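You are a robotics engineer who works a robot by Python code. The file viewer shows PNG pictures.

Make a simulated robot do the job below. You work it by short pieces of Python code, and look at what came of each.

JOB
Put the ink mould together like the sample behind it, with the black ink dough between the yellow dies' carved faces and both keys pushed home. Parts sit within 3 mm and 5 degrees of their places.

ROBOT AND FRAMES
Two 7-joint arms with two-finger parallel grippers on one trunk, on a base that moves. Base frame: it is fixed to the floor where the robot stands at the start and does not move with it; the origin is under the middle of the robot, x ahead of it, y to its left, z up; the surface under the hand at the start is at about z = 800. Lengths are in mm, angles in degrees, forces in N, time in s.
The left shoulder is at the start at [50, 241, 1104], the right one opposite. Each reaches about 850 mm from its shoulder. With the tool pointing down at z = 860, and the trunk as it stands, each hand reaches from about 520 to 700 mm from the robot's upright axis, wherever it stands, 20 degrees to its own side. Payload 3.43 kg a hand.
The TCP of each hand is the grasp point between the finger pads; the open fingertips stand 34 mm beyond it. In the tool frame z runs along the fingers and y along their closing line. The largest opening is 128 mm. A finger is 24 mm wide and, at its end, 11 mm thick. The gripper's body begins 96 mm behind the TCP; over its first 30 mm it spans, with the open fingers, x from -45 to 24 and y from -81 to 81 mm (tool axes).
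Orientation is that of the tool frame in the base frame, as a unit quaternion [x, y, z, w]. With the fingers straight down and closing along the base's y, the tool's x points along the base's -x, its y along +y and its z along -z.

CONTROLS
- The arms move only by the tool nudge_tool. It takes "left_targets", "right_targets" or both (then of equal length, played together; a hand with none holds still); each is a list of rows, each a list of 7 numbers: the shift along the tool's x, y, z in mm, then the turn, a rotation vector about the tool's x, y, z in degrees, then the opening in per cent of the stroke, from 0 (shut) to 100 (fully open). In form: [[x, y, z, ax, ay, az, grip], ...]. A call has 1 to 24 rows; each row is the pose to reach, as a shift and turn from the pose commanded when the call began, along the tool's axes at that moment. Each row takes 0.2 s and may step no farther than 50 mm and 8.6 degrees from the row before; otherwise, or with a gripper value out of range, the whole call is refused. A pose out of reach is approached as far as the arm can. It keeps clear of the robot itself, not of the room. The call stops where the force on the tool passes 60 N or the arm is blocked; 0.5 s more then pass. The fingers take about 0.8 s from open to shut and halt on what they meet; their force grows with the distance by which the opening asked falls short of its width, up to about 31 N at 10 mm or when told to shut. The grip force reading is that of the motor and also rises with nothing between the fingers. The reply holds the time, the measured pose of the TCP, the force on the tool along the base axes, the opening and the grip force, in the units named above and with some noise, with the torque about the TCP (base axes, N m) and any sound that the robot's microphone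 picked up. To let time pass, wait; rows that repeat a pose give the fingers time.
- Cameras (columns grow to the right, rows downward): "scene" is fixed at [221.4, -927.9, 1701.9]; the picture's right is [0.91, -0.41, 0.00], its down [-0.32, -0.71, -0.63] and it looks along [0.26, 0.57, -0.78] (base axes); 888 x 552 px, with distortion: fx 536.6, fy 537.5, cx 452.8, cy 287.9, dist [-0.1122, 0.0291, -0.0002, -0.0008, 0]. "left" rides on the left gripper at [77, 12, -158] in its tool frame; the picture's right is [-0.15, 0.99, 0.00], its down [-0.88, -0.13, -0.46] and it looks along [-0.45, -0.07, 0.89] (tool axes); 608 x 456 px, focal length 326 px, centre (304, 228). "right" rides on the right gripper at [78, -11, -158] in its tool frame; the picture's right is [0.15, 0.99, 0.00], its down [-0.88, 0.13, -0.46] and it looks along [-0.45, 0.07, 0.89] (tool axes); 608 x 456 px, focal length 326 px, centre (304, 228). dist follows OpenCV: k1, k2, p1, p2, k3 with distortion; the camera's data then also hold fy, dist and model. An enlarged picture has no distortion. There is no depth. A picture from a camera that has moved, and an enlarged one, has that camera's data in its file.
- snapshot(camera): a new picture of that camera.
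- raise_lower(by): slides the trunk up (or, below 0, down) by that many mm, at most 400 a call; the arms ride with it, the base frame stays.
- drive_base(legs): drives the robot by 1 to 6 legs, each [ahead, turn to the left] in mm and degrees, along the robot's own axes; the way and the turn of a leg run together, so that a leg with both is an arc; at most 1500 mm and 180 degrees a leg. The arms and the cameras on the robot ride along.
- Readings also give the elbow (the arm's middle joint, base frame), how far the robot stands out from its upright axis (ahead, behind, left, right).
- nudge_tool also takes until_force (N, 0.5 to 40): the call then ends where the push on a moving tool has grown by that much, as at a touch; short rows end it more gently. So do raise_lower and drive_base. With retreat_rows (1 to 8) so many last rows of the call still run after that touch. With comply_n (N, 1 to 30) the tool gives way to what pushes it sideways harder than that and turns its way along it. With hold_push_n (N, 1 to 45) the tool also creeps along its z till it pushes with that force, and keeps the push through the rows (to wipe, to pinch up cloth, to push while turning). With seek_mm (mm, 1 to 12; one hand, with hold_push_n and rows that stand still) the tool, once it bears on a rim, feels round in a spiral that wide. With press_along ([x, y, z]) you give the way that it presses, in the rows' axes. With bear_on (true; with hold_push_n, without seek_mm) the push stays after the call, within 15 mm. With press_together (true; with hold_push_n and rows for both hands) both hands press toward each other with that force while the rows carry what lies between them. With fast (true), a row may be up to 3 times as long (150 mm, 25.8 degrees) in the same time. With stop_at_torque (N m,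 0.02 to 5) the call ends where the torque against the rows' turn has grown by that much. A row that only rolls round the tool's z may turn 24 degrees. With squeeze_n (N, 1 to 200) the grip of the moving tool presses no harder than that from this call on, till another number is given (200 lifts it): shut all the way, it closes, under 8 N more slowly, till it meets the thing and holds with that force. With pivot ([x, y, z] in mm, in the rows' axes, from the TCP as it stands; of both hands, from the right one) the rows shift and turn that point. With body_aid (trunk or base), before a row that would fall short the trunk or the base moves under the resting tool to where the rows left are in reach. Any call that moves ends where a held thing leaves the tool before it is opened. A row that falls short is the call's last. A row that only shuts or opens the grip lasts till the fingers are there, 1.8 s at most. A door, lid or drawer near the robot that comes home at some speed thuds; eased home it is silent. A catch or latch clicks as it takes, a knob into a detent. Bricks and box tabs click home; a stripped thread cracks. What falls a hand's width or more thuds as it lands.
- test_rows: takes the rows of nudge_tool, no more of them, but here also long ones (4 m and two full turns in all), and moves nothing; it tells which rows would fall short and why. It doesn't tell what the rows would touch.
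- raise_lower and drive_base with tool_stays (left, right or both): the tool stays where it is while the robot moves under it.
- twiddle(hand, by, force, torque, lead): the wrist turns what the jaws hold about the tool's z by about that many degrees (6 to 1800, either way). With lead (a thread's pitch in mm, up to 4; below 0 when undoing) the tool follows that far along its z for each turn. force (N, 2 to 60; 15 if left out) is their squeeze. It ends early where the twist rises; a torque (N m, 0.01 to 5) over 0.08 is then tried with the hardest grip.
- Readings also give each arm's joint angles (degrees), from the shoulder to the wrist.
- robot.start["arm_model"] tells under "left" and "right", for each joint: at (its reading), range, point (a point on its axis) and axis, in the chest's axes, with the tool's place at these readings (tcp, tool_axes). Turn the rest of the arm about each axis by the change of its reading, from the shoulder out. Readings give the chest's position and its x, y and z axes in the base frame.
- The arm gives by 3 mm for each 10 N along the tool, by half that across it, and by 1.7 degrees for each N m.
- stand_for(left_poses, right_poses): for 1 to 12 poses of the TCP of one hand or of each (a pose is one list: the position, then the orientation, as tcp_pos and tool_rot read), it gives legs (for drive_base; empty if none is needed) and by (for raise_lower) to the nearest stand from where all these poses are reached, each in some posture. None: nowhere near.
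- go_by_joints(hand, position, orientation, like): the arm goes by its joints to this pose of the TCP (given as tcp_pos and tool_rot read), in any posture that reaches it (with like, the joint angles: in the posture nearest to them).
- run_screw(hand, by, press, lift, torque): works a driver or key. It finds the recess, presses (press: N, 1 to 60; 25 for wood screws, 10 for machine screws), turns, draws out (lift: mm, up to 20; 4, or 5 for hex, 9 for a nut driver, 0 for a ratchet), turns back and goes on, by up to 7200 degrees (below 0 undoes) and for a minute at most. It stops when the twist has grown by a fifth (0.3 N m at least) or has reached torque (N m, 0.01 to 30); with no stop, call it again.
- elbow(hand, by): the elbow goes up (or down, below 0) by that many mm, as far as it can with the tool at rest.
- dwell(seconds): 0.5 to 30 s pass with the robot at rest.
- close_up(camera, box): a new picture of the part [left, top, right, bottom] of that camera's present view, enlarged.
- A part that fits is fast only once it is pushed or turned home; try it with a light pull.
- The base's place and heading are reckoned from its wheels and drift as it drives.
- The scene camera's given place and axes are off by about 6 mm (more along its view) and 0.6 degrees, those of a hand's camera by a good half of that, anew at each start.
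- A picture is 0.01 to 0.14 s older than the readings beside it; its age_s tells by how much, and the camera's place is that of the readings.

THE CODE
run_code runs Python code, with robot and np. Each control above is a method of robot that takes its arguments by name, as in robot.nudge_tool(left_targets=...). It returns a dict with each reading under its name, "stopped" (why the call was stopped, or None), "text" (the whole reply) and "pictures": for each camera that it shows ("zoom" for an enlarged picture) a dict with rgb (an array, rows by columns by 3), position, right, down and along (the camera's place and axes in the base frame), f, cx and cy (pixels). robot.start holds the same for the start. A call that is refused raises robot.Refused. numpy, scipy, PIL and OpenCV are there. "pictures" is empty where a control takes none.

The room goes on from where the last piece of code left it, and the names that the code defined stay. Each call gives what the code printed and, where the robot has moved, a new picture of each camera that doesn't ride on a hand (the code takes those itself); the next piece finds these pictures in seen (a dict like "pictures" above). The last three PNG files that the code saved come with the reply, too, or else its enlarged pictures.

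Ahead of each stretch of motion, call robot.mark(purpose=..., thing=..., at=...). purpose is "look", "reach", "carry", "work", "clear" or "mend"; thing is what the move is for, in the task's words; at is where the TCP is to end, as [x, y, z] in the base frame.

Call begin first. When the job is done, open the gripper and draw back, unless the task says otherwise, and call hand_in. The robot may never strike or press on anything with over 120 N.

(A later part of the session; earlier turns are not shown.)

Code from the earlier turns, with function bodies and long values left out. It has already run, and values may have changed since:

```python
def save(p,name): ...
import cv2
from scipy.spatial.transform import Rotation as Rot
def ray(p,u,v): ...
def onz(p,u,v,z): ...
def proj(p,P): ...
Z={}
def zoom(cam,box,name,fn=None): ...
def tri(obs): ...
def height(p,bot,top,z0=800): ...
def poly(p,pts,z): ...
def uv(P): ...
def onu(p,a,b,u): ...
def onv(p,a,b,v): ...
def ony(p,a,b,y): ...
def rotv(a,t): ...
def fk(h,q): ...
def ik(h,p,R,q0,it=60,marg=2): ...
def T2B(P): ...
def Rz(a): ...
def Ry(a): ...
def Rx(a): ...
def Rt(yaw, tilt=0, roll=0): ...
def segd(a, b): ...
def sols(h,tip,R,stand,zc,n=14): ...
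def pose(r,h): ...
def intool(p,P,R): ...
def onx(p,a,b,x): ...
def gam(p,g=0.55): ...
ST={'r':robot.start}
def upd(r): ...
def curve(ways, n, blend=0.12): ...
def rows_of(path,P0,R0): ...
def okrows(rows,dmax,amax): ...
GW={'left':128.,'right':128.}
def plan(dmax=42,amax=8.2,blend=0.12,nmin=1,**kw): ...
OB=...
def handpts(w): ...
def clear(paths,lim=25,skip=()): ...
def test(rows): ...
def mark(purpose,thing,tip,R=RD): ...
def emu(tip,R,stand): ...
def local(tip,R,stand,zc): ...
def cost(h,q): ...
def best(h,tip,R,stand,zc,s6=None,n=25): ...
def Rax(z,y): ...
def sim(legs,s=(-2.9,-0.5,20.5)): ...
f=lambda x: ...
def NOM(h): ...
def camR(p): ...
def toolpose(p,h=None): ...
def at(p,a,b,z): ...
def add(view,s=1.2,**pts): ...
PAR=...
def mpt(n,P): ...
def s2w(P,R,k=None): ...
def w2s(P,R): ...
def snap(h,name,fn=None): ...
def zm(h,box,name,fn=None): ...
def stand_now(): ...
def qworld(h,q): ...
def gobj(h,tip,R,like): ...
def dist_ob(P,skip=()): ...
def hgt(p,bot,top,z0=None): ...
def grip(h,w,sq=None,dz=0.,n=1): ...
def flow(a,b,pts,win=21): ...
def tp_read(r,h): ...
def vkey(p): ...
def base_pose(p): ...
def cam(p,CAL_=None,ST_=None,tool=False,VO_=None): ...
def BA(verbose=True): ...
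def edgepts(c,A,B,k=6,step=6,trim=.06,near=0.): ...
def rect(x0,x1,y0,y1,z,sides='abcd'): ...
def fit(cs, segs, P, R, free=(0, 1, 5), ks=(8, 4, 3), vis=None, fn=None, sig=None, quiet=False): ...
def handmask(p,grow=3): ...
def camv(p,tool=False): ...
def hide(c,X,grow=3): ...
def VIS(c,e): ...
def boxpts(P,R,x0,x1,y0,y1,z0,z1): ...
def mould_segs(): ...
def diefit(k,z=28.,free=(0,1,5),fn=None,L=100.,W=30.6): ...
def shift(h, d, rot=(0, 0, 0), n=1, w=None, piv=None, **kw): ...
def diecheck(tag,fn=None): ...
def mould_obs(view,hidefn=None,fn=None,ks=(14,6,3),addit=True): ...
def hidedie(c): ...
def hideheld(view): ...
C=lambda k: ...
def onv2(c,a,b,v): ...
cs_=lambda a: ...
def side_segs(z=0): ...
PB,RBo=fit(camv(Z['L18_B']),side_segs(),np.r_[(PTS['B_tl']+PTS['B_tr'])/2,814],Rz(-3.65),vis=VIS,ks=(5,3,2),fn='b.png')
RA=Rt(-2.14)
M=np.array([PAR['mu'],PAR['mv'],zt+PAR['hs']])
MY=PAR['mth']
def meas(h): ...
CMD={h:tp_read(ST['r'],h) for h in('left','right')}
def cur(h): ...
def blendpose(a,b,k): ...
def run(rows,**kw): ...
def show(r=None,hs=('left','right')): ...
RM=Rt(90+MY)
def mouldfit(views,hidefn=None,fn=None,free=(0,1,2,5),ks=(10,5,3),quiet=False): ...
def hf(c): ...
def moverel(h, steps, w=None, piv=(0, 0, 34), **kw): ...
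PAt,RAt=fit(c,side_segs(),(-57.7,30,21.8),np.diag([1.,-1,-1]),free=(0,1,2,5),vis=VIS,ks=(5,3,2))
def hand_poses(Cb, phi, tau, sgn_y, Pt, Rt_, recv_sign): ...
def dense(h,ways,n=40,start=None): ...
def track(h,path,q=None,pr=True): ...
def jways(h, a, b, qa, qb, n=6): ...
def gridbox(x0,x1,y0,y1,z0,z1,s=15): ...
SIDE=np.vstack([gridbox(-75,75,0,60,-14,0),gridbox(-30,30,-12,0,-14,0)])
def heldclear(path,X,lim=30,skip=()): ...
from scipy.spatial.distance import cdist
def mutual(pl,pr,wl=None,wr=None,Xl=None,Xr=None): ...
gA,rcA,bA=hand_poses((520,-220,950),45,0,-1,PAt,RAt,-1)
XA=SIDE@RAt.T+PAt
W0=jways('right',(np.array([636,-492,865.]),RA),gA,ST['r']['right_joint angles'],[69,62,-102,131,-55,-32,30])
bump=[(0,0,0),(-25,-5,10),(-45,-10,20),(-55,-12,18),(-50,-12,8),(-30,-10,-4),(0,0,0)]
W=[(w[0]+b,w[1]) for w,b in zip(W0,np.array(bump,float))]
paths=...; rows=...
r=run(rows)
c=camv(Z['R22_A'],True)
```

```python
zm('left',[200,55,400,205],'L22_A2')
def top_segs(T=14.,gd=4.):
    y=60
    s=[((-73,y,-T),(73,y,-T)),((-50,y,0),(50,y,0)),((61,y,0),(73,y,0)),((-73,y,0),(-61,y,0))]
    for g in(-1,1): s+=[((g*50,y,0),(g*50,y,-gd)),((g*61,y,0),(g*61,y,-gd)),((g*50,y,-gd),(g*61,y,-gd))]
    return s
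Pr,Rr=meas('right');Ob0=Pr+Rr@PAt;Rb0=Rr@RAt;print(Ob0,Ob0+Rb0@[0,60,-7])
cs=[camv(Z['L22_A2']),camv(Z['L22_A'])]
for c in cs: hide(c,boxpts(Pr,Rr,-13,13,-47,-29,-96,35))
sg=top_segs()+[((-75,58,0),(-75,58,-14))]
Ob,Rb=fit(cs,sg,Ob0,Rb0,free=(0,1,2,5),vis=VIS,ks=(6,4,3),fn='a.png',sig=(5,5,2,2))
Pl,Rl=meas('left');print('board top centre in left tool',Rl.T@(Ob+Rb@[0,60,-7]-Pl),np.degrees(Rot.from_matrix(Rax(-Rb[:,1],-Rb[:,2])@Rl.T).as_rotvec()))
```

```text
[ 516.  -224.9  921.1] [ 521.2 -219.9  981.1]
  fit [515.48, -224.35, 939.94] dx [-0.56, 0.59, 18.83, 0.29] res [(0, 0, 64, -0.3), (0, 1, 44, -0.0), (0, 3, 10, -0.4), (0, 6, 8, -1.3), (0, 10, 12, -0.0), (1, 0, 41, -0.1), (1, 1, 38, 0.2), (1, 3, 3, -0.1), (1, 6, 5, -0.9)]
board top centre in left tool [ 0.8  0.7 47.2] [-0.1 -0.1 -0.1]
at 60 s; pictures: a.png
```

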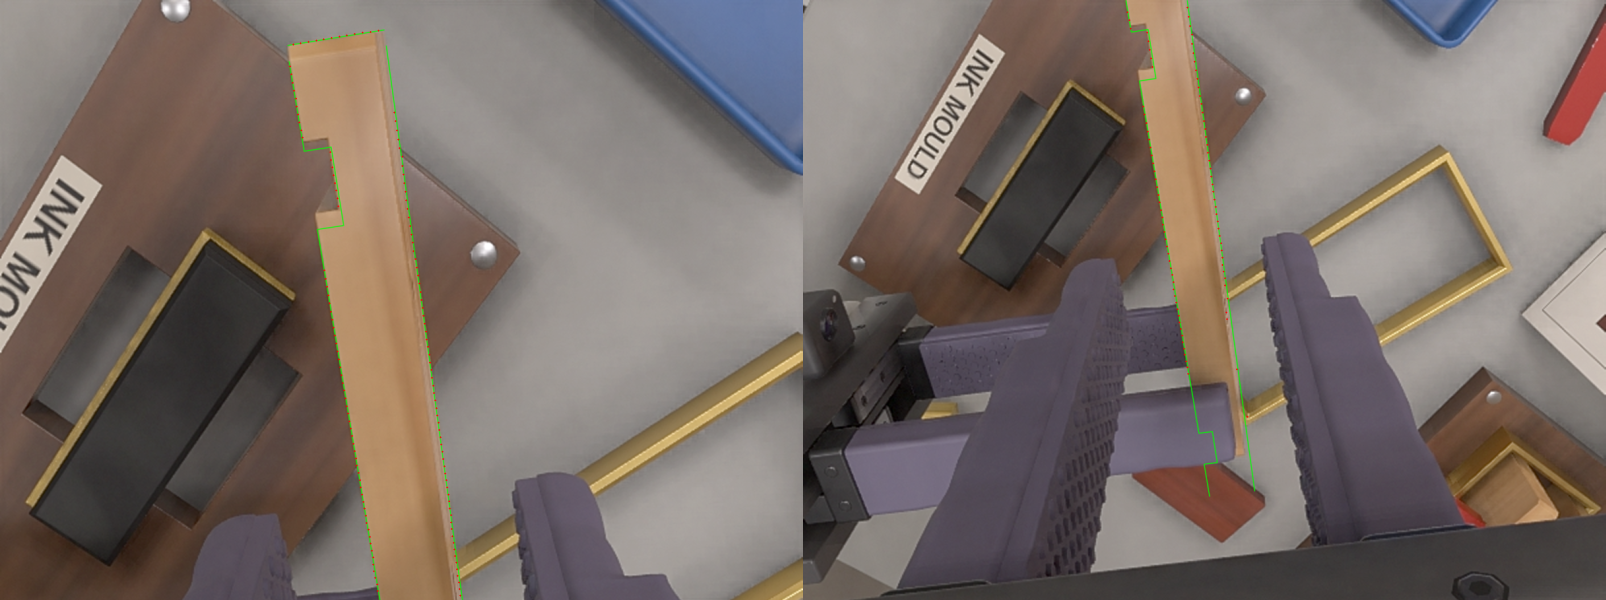

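```python
sg=top_segs()[1:]+[((-75,58,0),(-75,58,-14)),((-75,0,-14),(-30,0,-14)),((30,0,-14),(75,0,-14)),((-28,-12,-14),(28,-12,-14))]
Ob,Rb=fit(cs,sg,Ob0,Rb0,free=(0,1,5),vis=VIS,ks=(5,3,2.5),fn='a.png')
Pl,Rl=meas('left');print('board top centre in left tool',Rl.T@(Ob+Rb@[0,60,-7]-Pl),np.degrees(Rot.from_matrix(Rax(-Rb[:,1],-Rb[:,2])@Rl.T).as_rotvec()))
```

```text
fit [514.13, -225.52, 921.11] dx [-1.91, -0.58, 0.21] res [(0, 0, 47, -0.2), (0, 2, 10, -0.3), (0, 3, 3, -0.7), (0, 4, 3, -0.6), (0, 5, 9, 0.4), (0, 9, 11, 0.4), (0, 10, 30, 0.4), (0, 11, 7, 0.1), (0, 12, 30, 0.1), (1, 0, 41, 0.0), (1, 2, 2, 0.0), (1, 3, 3, -0.6), (1, 4, 3, -0.6), (1, 5, 5, 0.1), (1, 10, 13, 0.4), (1, 11, 7, 0.3), (1, 12, 19, 0.1)]
board top centre in left tool [ 0.8 -1.  66. ] [-0.1 -0.1 -0.2]
at 60 s; pictures: a.png
```

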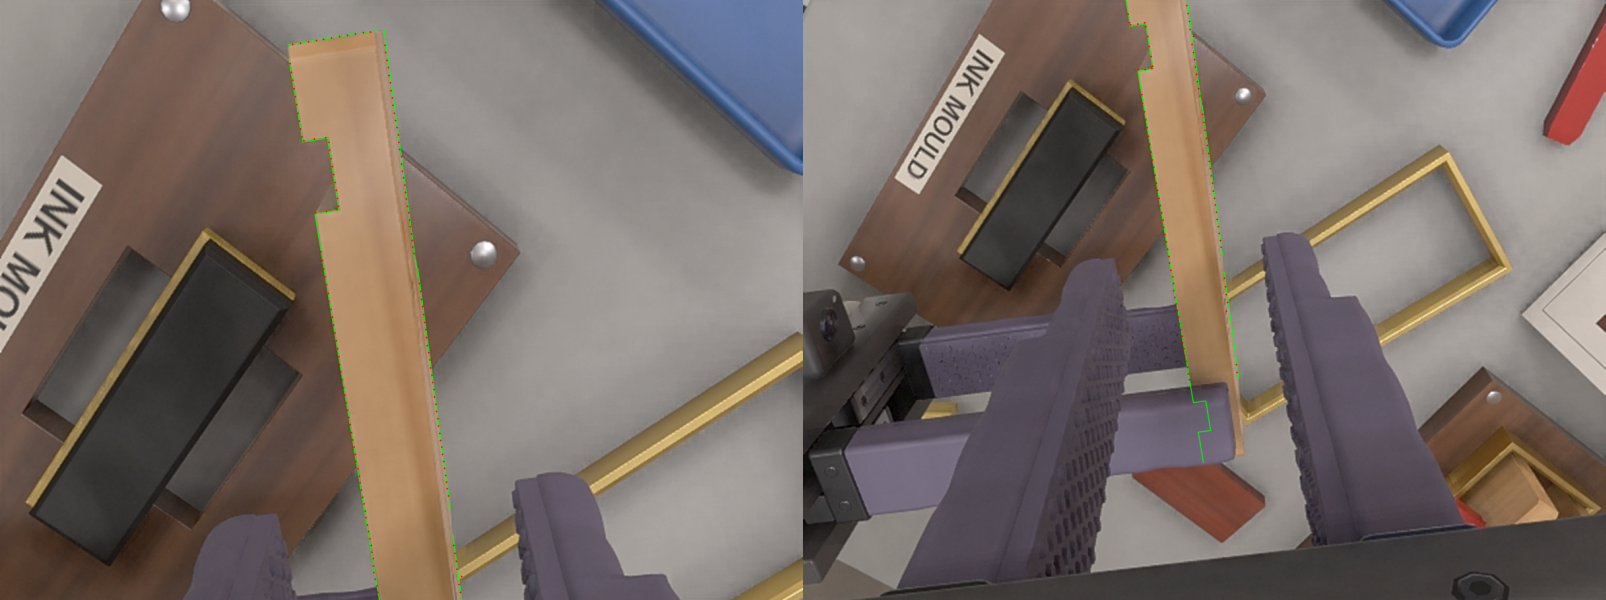

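```python
mark('reach','side board',rcA[0],rcA[1])
d=Rl@[0.6,-0.9,56];dr=(-0.1,-0.1,-0.2)
r=moverel('left',[(d*f,np.array(dr)*f) for f in(.15,.45,.75,.93,1)],w=28);show(r,['left'])
zm('left',[200,55,400,205],'L23_A2');zm('left',[180,80,430,320],'L23_A','c.png')
cs=[camv(Z['L23_A2']),camv(Z['L23_A'])]
for c in cs: hide(c,boxpts(Pr,Rr,-13,13,-47,-29,-96,35))
Ob,Rb=fit(cs,sg,Ob,Rb,free=(0,1,5),vis=VIS,ks=(7,3,2.5),fn='a.png')
Pl,Rl=meas('left');print('board top centre in left tool',Rl.T@(Ob+Rb@[0,60,-7]-Pl),np.degrees(Rot.from_matrix(Rax(-Rb[:,1],-Rb[:,2])@Rl.T).as_rotvec()))
```

```text
left read-cmd [-0.1  0.7 -0.3] [-0.01, -0.23, -0.15]
t 62.0 stopped None chest z 1106.5
  left tip [ 519.  -219.6  957.3] z [0.002, -0.0, -1.0] y [0.709, 0.706, 0.001] F [0.3 0.1 0.7] M [0.01, -0.05, -0.04] w 32.4 0.0 q [103.3, 9.2, -85.1, 83.1, -77.8, 98.3, -150.1] elbow [ 426.    60.3 1178. ]
  fit [513.6, -225.29, 921.11] dx [-0.53, 0.23, -0.16] res [(0, 0, 34, -0.5), (0, 2, 13, -0.2), (0, 3, 4, -0.6), (0, 4, 4, -0.3), (0, 5, 11, 0.4), (0, 9, 14, 0.8), (0, 10, 36, 0.6), (0, 12, 35, 0.3), (1, 0, 50, -0.2), (1, 2, 6, -0.1), (1, 3, 3, -0.5), (1, 4, 3, -0.6), (1, 5, 7, 0.3), (1, 10, 18, 0.5), (1, 11, 9, 0.1), (1, 12, 22, 0.3)]
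board top centre in left tool [-0.3 -0.6 10.2] [-0.   0.3  0.2]
at 62 s; pictures: scene, c.png, a.png
```

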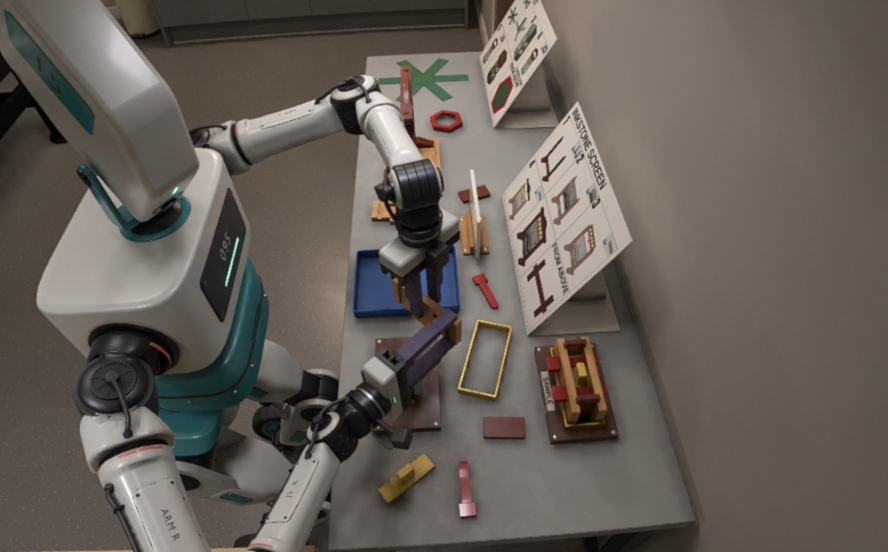

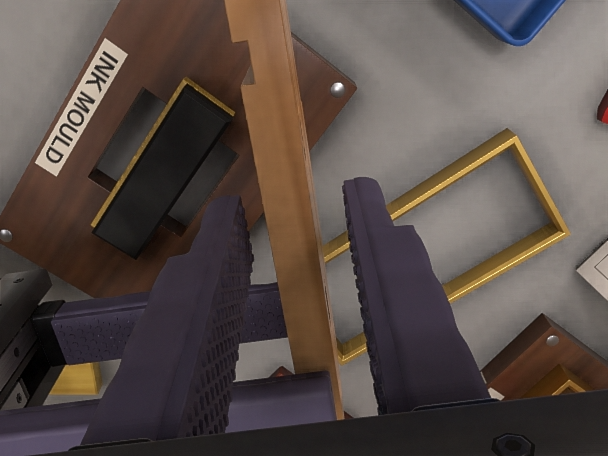

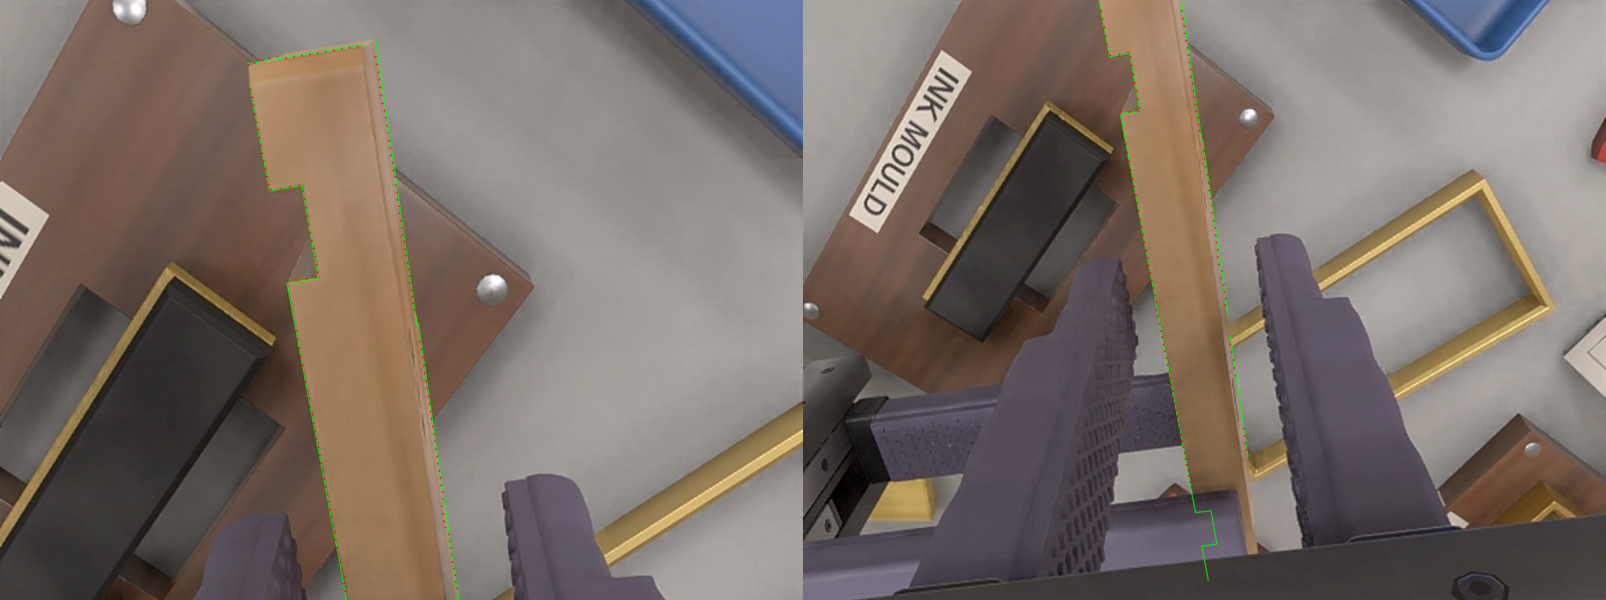

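```python
r=grip('left',0,200);show(r)
assert 11<r['left_grip_width']<15.5
mark('clear','side board',gA[0]-50*gA[1][:,2],gA[1])
r=grip('right',80);show(r)
zm('left',[200,55,400,205],'L24_A2');zm('left',[180,80,430,320],'L24_A','c.png');zm('right',[170,100,450,320],'R24_A','b.png')
Pr,Rr=meas('right');c=camv(Z['R24_A']);Ob2,Rb2=fit(c,side_segs(),Pr+Rr@PAt,Rr@RAt,free=(0,1,2,3,4,5),vis=VIS,ks=(6,3,2),fn='a.png',sig=(2,2,2,.5,.5,.5))
Pl,Rl=meas('left');print('board top centre in left tool',Rl.T@(Ob2+Rb2@[0,60,-7]-Pl),Rl.T@np.degrees(Rot.from_matrix(Rax(-Rb2[:,1],-Rb2[:,2])@Rl.T).as_rotvec()))
```

```text
left read-cmd [-0.2  0.5 -0.3] [-0.12, -0.13, -0.2]
t 62.6 stopped None chest z 1106.5
  left tip [ 518.9 -219.7  957.2] z [0.002, -0.002, -1.0] y [0.71, 0.704, -0.001] F [-0.6 -0.7  0.5] M [-0.05, 0.06, 0.01] w 12.8 30.5 q [103.3, 9.2, -85.1, 83.1, -77.8, 98.3, -150.1] elbow [ 425.1   61.4 1180.4]
  right tip [ 564.8 -256.9  950.7] z [0.709, 0.705, -0.004] y [-0.004, -0.0, -1.0] F [ 0.3  0.7 -0.8] M [-0.03, -0.03, -0.07] w 59.4 30.8 q [70.0, 62.2, -104.0, 130.5, -56.2, -33.3, 32.1] elbow [ 274.1 -718.5 1046.1]
   right read-cmd [-2.8 -1.3 -0.9] [0.04, 0.2, -0.16]
t 63.4 stopped None chest z 1106.5
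  left tip [ 519.2 -219.4  956.8] z [0.004, -0.001, -1.0] y [0.71, 0.704, 0.002] F [-0.6 -0.3  0.1] M [-0.01, -0.01, 0.0] w 12.8 31.4 q [103.3, 9.2, -85.2, 83.1, -77.8, 98.3, -150.1] elbow [ 425.1   61.4 1180.4]
  right tip [ 561.1 -258.3  949.2] z [0.709, 0.705, -0.004] y [-0.004, -0.0, -1.0] F [-0.9 -0.2 -0.1] M [0.06, -0.04, -0.03] w 79.5 0.0 q [70.0, 62.3, -104.0, 130.7, -56.1, -33.4, 31.9] elbow [ 274.1 -718.5 1046.1]
  fit [514.2, -225.52, 919.4] dx [1.38, 0.66, -0.38, 0.1, 0.13, 0.45] res [(0, 1, 17, 0.4), (0, 2, 6, 0.1), (0, 4, 34, 0.5), (0, 7, 9, -0.0), (0, 8, 7, -0.2), (0, 9, 20, -0.0), (0, 11, 4, -0.1), (0, 16, 8, -0.6), (0, 17, 6, 0.8), (0, 18, 8, -0.1), (0, 19, 5, -0.5), (0, 22, 33, -0.2), (0, 23, 34, -1.3)]
board top centre in left tool [-1.3 -0.6 11.4] [ 0.3  0.6 -0.5]
at 63 s; pictures: scene, c.png, b.png, a.png
```

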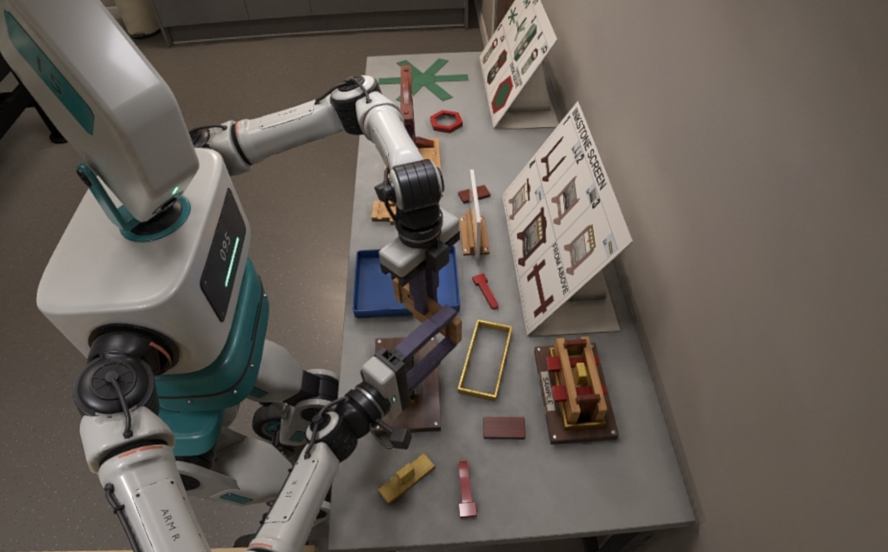

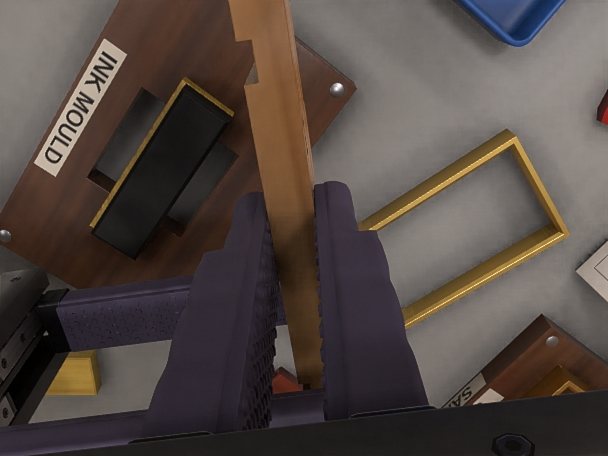

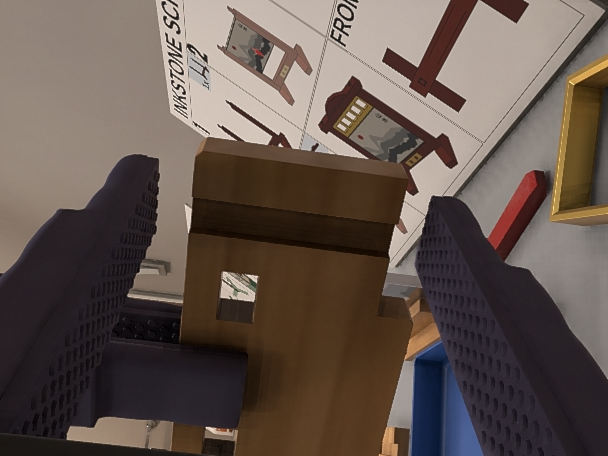

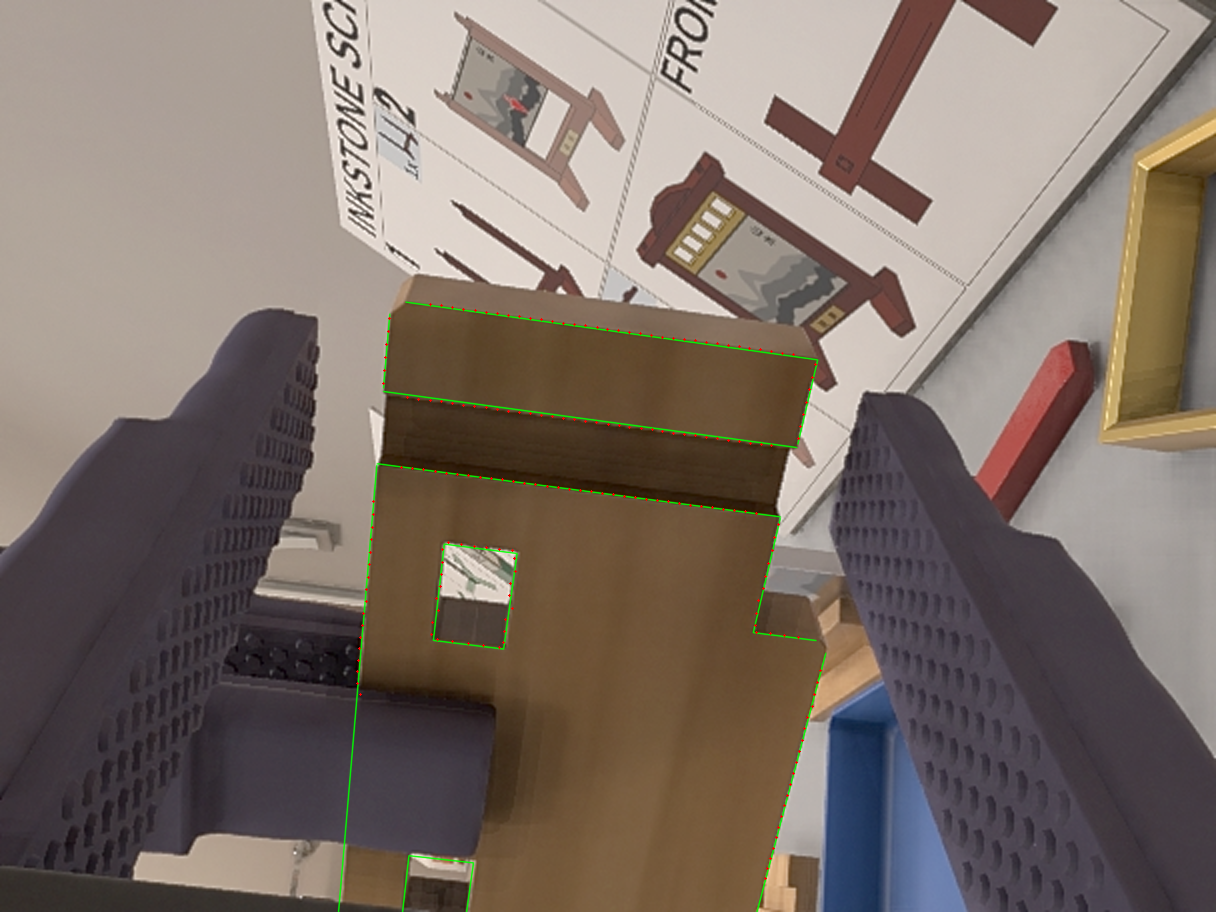

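```python
def run(rows,**kw):
    r=upd(robot.nudge_tool(**{h+'_targets':v for h,v in rows.items()},**kw))
    for h,v in rows.items():
        GW[h]=v[-1][6]*1.28;P,R=CMD[h];m=tp_read(r,h)
        ps=[(P,R)]+[(P+R@x[:3],R@Rot.from_rotvec(np.radians(x[3:6])).as_matrix()) for x in v]
        soft=any(k in kw for k in('comply_n','hold_push_n'))
        if r['stopped'] or soft:
            cand=[blendpose(a,b,t) for a,b in zip(ps[:-1],ps[1:]) for t in np.linspace(0,1,21)]
            c=min(cand,key=lambda c:np.linalg.norm(c[0]-m[0]));k=.2 if np.linalg.norm(c[0]-m[0])<4 and not soft else 1.
        else: c=ps[-1];k=.15 if np.linalg.norm(v[-1][:3])<100 else .35
        CMD[h]=blendpose(c,m,k)
        print('  ',h,'read-cmd',(m[0]-c[0]).round(1),np.degrees(Rot.from_matrix(m[1]@c[1].T).as_rotvec()).round(2).tolist())
    return r
def onplane(c,a,b,P,n):
    o,d=ray(c,a,b);return o+d*((P-o)@n)/(d@n)
print('finger tip on board',[Rb2.T@(onplane(c,a,b,Ob2+Rb2[:,2]*zz,Rb2[:,2])-Ob2) for a,b,zz in[(248,353,4),(238,424,8)]])
PLt=np.array([-0.3,-7,70.5]);RLt=np.array([[1.,0,0],[0,0,-1],[0,-1,0]]);RLt[:,0]=np.cross(RLt[:,1],RLt[:,2]);print(RLt,Rl.T@Rb)
XL=SIDE@RLt.T+PLt
Pr,Rr=cur('right');back=(Pr+34*Rr[:,2]-60*Rr[:,2]+[0,0,3],Rr)
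wait=(np.array([560,-480,945.]),Rt(0))
W0=jways('right',back,wait,ST['r']['right_joint angles'],[90,45,-80,100,85,-100,45],5);print([w[0].round().tolist() for w in W0])
W=[(w[0]+np.array([-40,0,12])*np.sin(np.pi*i/5),w[1],max(34,80-12*i)) for i,w in enumerate(W0)]
SA=M+Rz(MY)@[-PAR['sa'],0,0];Pl,Rl=cur('left');t0_=Pl+34*Rl[:,2]
rows,paths=plan(right=W,left=[(t0_+[-8,8,0],Rt(-33)),((470,-250,945),Rt(50)),((SA[0],SA[1],925),Rt(85)),((SA[0]-1,SA[1],899),RM)],blend=.15)
clear({'left':[(t,R,14) for t,R,g in paths['left']],'right':paths['right']},40);heldclear(paths['left'],XL,40);mutual(paths['left'],paths['right'],wl=14,Xl=XL)
for h in paths: track(h,paths[h])
print(len(rows['left']));test({h:v[:24] for h,v in rows.items()})
```

```text
finger tip on board [array([13.3, 37.9,  4. ]), array([-11.7,  38. ,   8. ])]
[[-1.  0.  0.]
 [-0.  0. -1.]
 [-0. -1.  0.]] [[-1. -0. -0.]
 [ 0.  0. -1.]
 [ 0. -1. -0.]]
[[521.0, -300.0, 953.0], [649.0, -403.0, 975.0], [716.0, -513.0, 965.0], [711.0, -574.0, 930.0], [652.0, -554.0, 908.0], [560.0, -480.0, 945.0]]
left 23 rows; near: {}
right 23 rows; near: {}
   held near {'stack': (7.6, 22), 'mould': (32.5, 22)}
   hands apart [11, 35, 59, 78, 104, 136, 152, 156, 155, 148, 143, 129, 108, 94, 84, 72, 69, 70, 76, 76, 71, 68, 65]
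   right fails [] end q [  91.   48.  -72.   93.   92. -109.   45.] min [  67.   48. -104.   93.  -62. -109.   34.] max [ 91.  75. -72. 137.  92. -33.  45.] max step 9.0 elbow [ 347. -668. 1118.] arm near {}
   left fails [] end q [109.   0. -98.  91. -71.  82.  -3.] min [ 103.    0.  -98.   84.  -77.   82. -147.] max [110.  11. -85.  91. -70.  98.  -3.] max step 7.0 elbow [ 418.   14. 1203.] arm near {}
23
every row is in reach
at 63 s; pictures: scene
```

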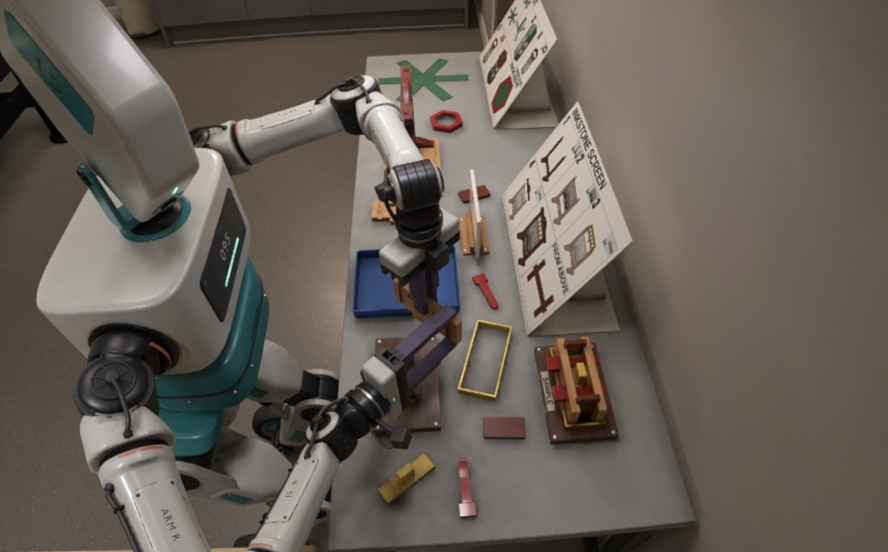

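```python
mark('carry','side board',(SA[0],SA[1],856),RM)
r=run(rows);show(r)
snap('left','L25','a.png');zm('left',[160,10,440,220],'L25_m','b.png');zm('left',[170,110,450,320],'L25_n');snap('right','R25','c.png')
```

```text
right read-cmd [ 0.5  0.2 -0.6] [-0.21, -0.15, -0.14]
   left read-cmd [ 1.   0.2 -1.1] [0.12, -0.23, -0.06]
t 68.8 stopped None chest z 1106.5
  left tip [ 450.9 -283.   897.9] z [0.004, 0.002, -1.0] y [-1.0, 0.004, -0.004] F [ 0.3 -0.2 -0.5] M [-0.0, 0.01, -0.05] w 12.8 30.7 q [108.8, 0.3, -98.2, 90.6, -71.2, 82.2, -2.8] elbow [ 418.    14.  1201.7]
  right tip [ 560.6 -479.9  944.4] z [0.003, -0.004, -1.0] y [0.002, 1.0, -0.004] F [-0.6 -0.  -0.2] M [-0.02, -0.03, -0.01] w 33.6 0.0 q [94.7, 48.5, -77.0, 92.9, 94.0, -106.6, 45.6] elbow [ 338.7 -671.8 1127.2]
at 69 s; pictures: scene, a.png, b.png, c.png
```

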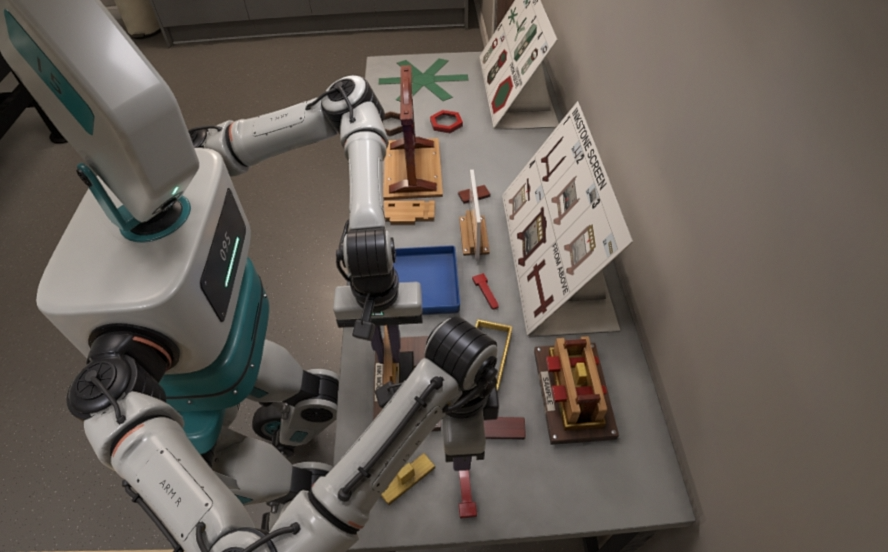

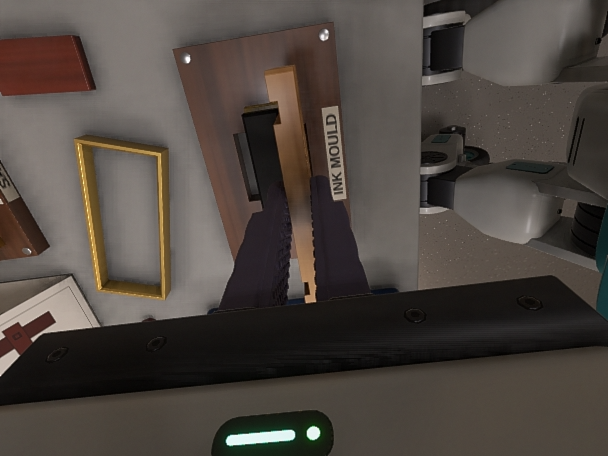

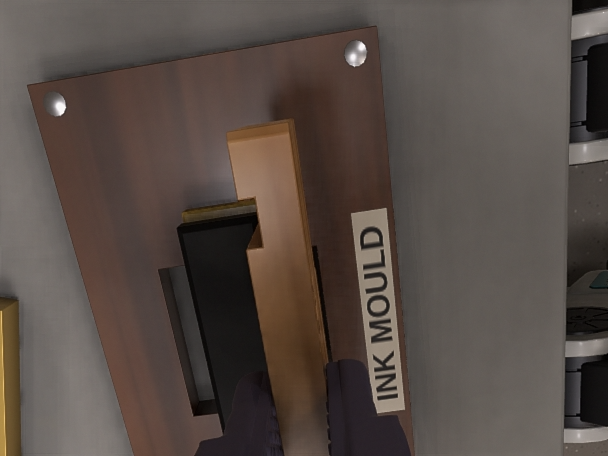

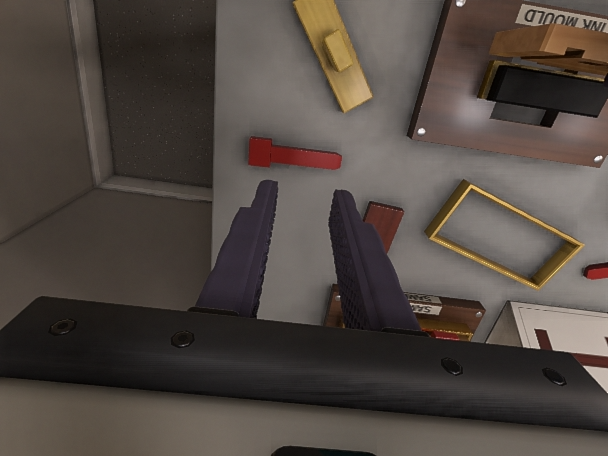

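```python
def board_in_hand(views,P0,R0_,outer,fn=None,free=(0,1,3,5),quiet=False):
    # outer: which face's lower edge is in the outline (-14 outer face, 0 grooved face)
    cs=[camv(Z[v],True) for v in views];tp=top_segs();near=1 if R0_[0,0]>0 else -1
    s=(tp[1:] if outer==-14 else [tp[0]])+[((75*near,58,0),(75*near,58,-14)),((75*near,0,outer),(62*near,0,outer)),((49*near,0,outer),(31*near,0,outer)),((-28,-12,outer),(28,-12,outer))]
    return fit(cs,s,P0,R0_,free=free,vis=VIS,ks=(5,3,2.5),fn=fn,quiet=quiet,sig=[dict(zip(range(6),(2,1,1,.3,.5,.5)))[i] for i in free])
zm('left',[235,55,375,160],'L25_b');zm('left',[265,120,365,195],'L25_t','c.png')
PLt=np.array([-0.3,-7,71.5])
Pb,Rb=board_in_hand(['L25_b','L25_t'],PLt,RLt,-14,'a.png')
def hideboard(h,Pb,Rb,stack=True):
    P_,R_=meas(h)
    def f(c):
        if stack: hide(c,boxpts(M,Rz(MY),-16,16,-51,51,0,10),3);hide(c,boxpts(M,Rz(MY),-15,15,-48,48,10,25),3)
        hide(c,boxpts(P_+R_@Pb,R_@Rb,-75,75,0,60,-14,0),2);hide(c,boxpts(P_+R_@Pb,R_@Rb,-30,30,-12,0,-14,0),2)
    return f
def tenon_report(h,Pb,Rb,Pm,Rm,side):
    P_,R_=meas(h);o=Rm.T@(P_+R_@(Pb+Rb@[0,-12,-7])-Pm)-[side*PAR['sa'],0,0];Q=Rm.T@R_@Rb
    want=np.stack([[0,-side,0],[0,0,1],[-side,0,0]],1)*1.;e=np.degrees(Rot.from_matrix(Q@want.T).as_rotvec());print('tenon off slot',o.round(2).tolist(),'turn',e.round(2).tolist());return o,e
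Pm,Rm=mouldfit(['L25_m','L25_n'],hideboard('left',Pb,Rb),'b.png')
o,e=tenon_report('left',Pb,Rb,Pm,Rm,-1)
```

```text
fit [-0.66, -7.04, 71.5] dx [-0.36, -0.04, 0.08, 0.0] res [(0, 0, 16, 0.1), (0, 2, 4, -2.4), (0, 3, 5, 0.5), (0, 4, 5, -0.6), (0, 5, 14, 0.0), (0, 9, 21, 0.1), (0, 10, 16, 0.1), (0, 11, 19, 0.1), (0, 12, 14, 0.1), (1, 0, 43, -0.0), (1, 3, 7, -1.8), (1, 5, 3, 0.3), (1, 11, 14, -0.1), (1, 12, 40, -0.0)]
  fit [473.68, -283.15, 817.78] dx [-0.25, 0.24, -0.17, -0.06] res [(0, 0, 59, -0.0), (0, 1, 60, -0.0), (0, 3, 66, 0.1), (0, 7, 18, -0.6), (0, 8, 3, 1.8), (0, 9, 25, -0.1), (1, 1, 63, 0.1), (1, 3, 42, 0.1), (1, 7, 18, -0.7), (1, 8, 3, 1.7), (1, 9, 25, -0.0)]
tenon off slot [0.68, 0.82, 30.61] turn [0.12, -0.31, -0.0]
at 69 s; pictures: c.png, a.png, b.png
```

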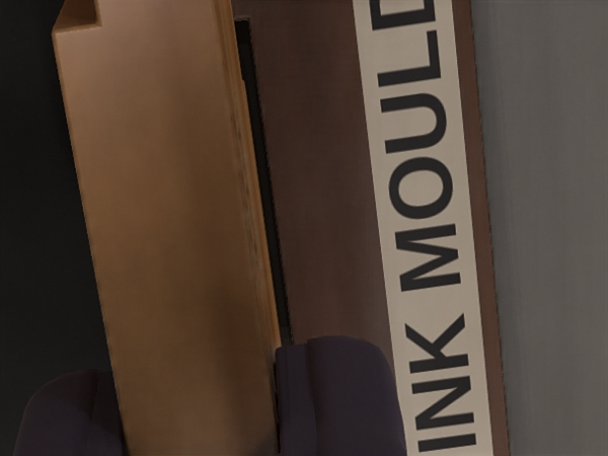

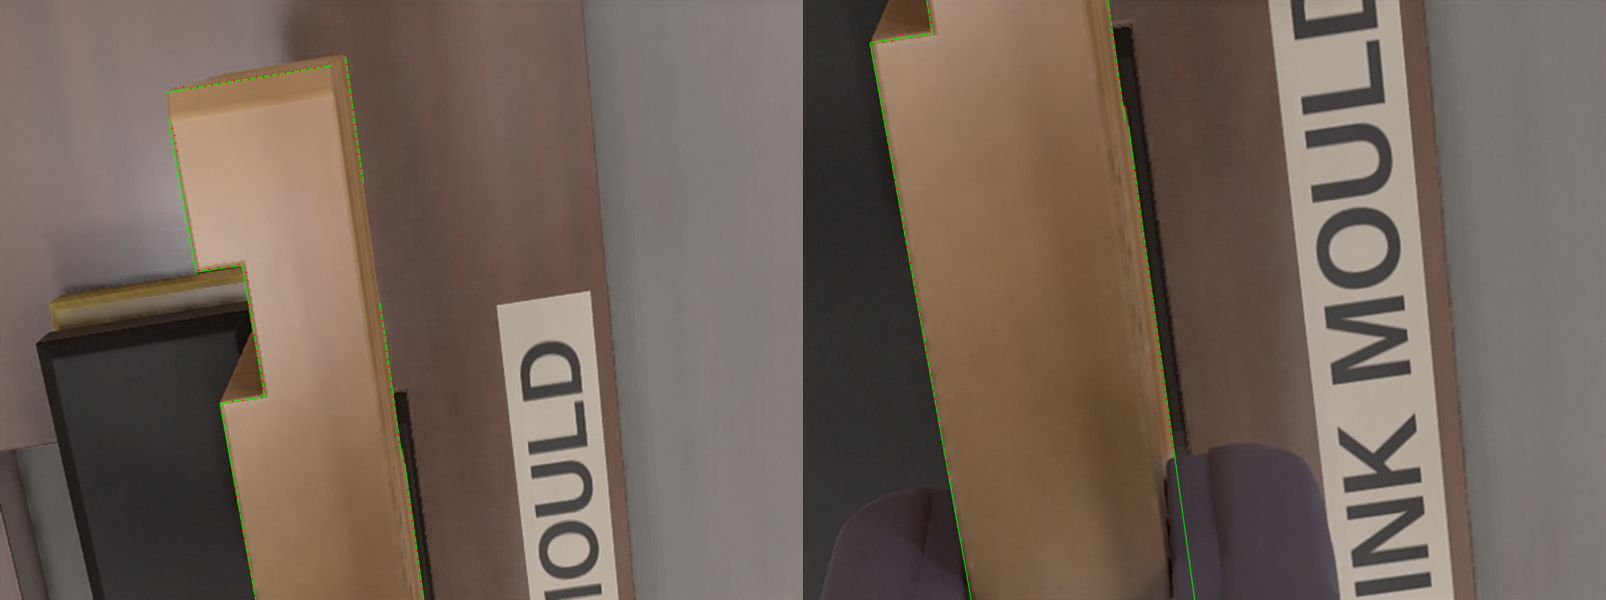

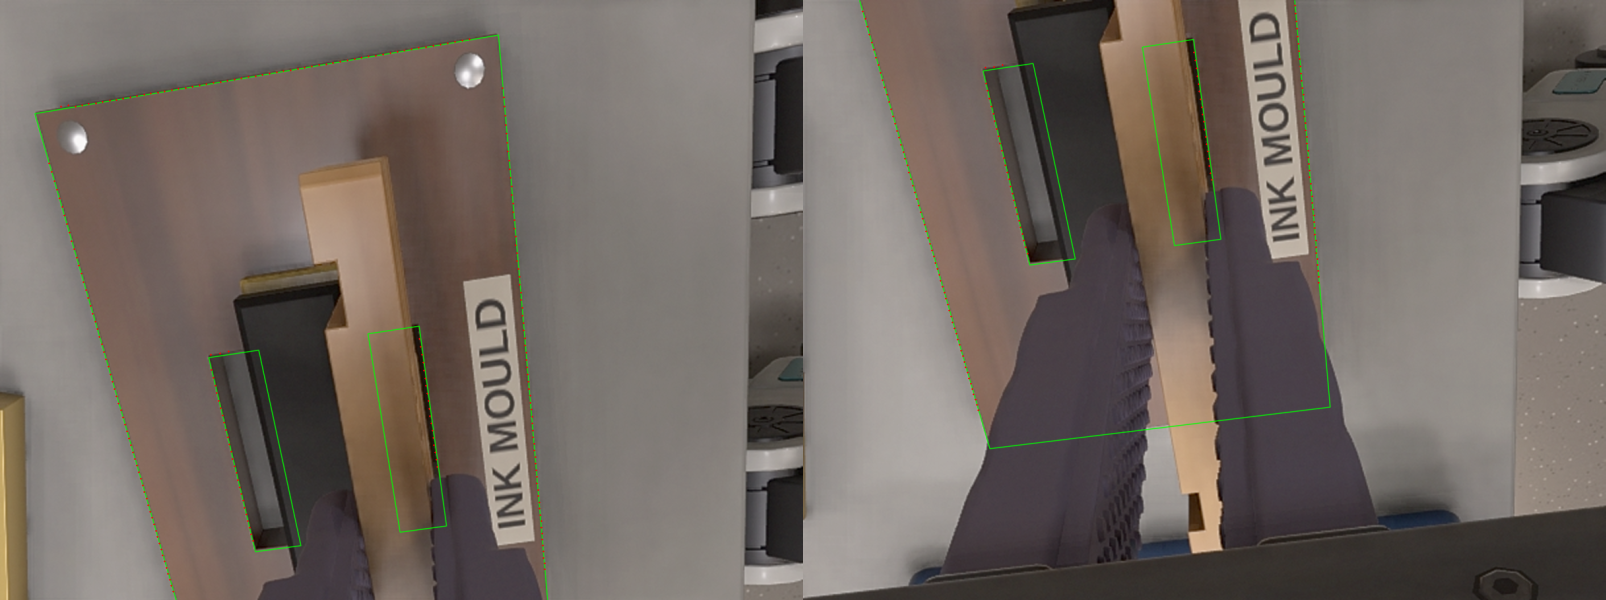

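```python
pivA=Pb+Rb@[0,-12,-7]
d=np.array([-0.8,-1.0,-27.5]);ro=np.array([-.05,.2,0])
r=moverel('left',[(d*[1,1,.3],ro),(d*[1,1,.7],ro),(d*[1,1,.92],ro),(d,ro)],piv=pivA);show(r,['left'])
def checkA(tag,fn='a.png'):
    zm('left',[150,0,440,218],tag+'_m');zm('left',[170,110,450,320],tag+'_n');zm('left',[265,120,365,195],tag+'_t',fn)
    Pm,Rm=mouldfit([tag+'_m',tag+'_n'],hideboard('left',Pb,Rb),quiet=True);o,e=tenon_report('left',Pb,Rb,Pm,Rm,-1)
    c=camv(Z[tag+'_t']);hideboard('left',Pb,Rb,False)(c);c['mask']=cv2.erode(c['mask'],np.ones((3,3),'uint8'))
    x=-PAR['sa']-PAR['sW']/2;e_=edgepts(c,Pm+Rm@[x,-29,0],Pm+Rm@[x,10,0],3)
    print('slot outer edge',np.median([(Rm.T@(onz(c,*q,Pm[2])-Pm))[0] for q in e_])-x,len(e_));return o,e
o,e=checkA('L26')
```

```text
left read-cmd [ 1.4 -0.7  1.5] [-0.05, 0.2, -0.04]
t 69.9 stopped None chest z 1106.5
  left tip [ 450.8 -284.8  872.6] z [-0.006, -0.001, -1.0] y [-1.0, 0.004, 0.006] F [-0.9  0.6  0.5] M [0.04, -0.0, 0.0] w 12.8 31.1 q [106.2, 0.0, -100.3, 91.2, -73.5, 79.6, -2.3] elbow [ 422.7   11.8 1188.2]
tenon off slot [-0.06, -0.37, 3.93] turn [-0.06, 0.23, -0.08]
slot outer edge 0.3467624575564514 27
at 70 s; pictures: scene, a.png
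```

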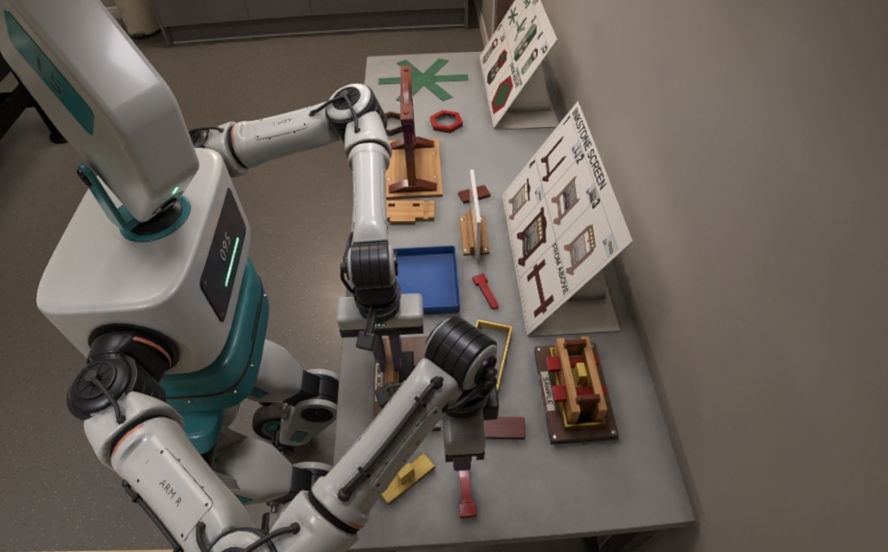

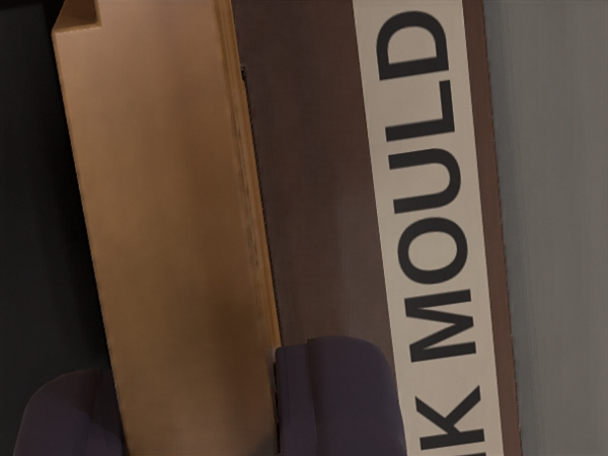

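```python
mark('work','side board',(SA[0],SA[1],856),RM)
r=moverel('left',[((0.05,0.1,-z),) for z in(3,6,10,14,17,20)],until_force=4);show(r,['left'])
o,e=checkA('L27')
```

```text
left read-cmd [-0.1  0.4  0. ] [-0.11, 0.07, -0.03]
t 71.7 stopped stopped in row 6 (left hand): the force on the tool changed by as much as was asked; the commanded pose now lies on the row's line, as far along as the tool got chest z 1106.4
  left tip [ 449.6 -283.9  856.3] z [-0.004, -0.002, -1.0] y [-1.0, 0.004, 0.004] F [-0.7 -0.6  0.5] M [0.03, -0.02, -0.03] w 12.8 31.3 q [104.8, -0.3, -101.6, 91.5, -75.0, 78.3, -1.9] elbow [ 424.7   10.1 1184. ]
tenon off slot [-0.11, -0.36, -11.7] turn [-0.12, 0.14, -0.07]
slot outer edge 0.18668736591262558 45
at 72 s; pictures: scene, a.png
```

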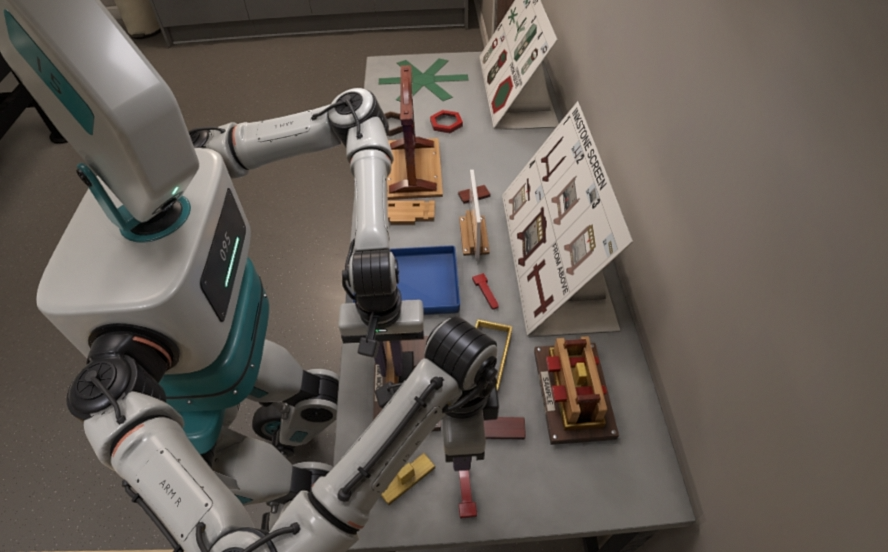

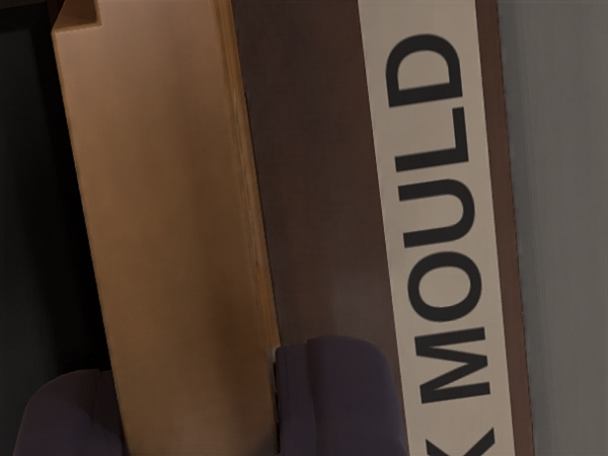

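```python
mark('clear','side board',(450,-284,900),RM)
r=grip('left',23)
OB['sideA']=(443,458,-359,-208,818,879)
by=np.degrees(np.arctan2(RBo[1,0],RBo[0,0]));RB=Rt(by);Bg=PB+RBo@[-58,29.2,0];print(by,Bg)
Pl,Rl=cur('left');t0_=Pl+34*Rl[:,2]
rows,paths=plan(left=[(t0_+[0,0,55],RM,23),((440,-100,935),Rt(50),50),((Bg[0],Bg[1]-15,890),Rt(by+3),70),((Bg[0],Bg[1],838),RB,70)],blend=.14)
clear(paths,30);track('left',paths['left']);test(rows)
print([p[0].round().tolist() for p in paths['left'][:4]])
```

```text
left read-cmd [-0.1  0.3  0. ] [-0.09, 0.06, -0.03]
-4.4070240714241695 [414.3 190.9 814. ]
left 17 rows; near: {('finger', 'stack'): (29.5, 0), ('finger', 'sideA'): (3.2, 0), ('finger', 'feet'): (6.9, 16), ('body', 'screen'): (23.3, 16), ('finger', 'jig'): (28.0, 16)}
   left fails [] end q [ 100.   88.  -99.  122.  -90.   90. -151.] min [ 100.   -0. -100.   91.  -90.   80. -151.] max [110.  88. -93. 126. -71.  97.  -2.] max step 15.0 elbow [ 153.  341. 1108.] arm near {}
every row is in reach
[[450.0, -284.0, 873.0], [449.0, -277.0, 898.0], [448.0, -254.0, 915.0], [446.0, -220.0, 920.0]]
at 73 s; pictures: scene
```

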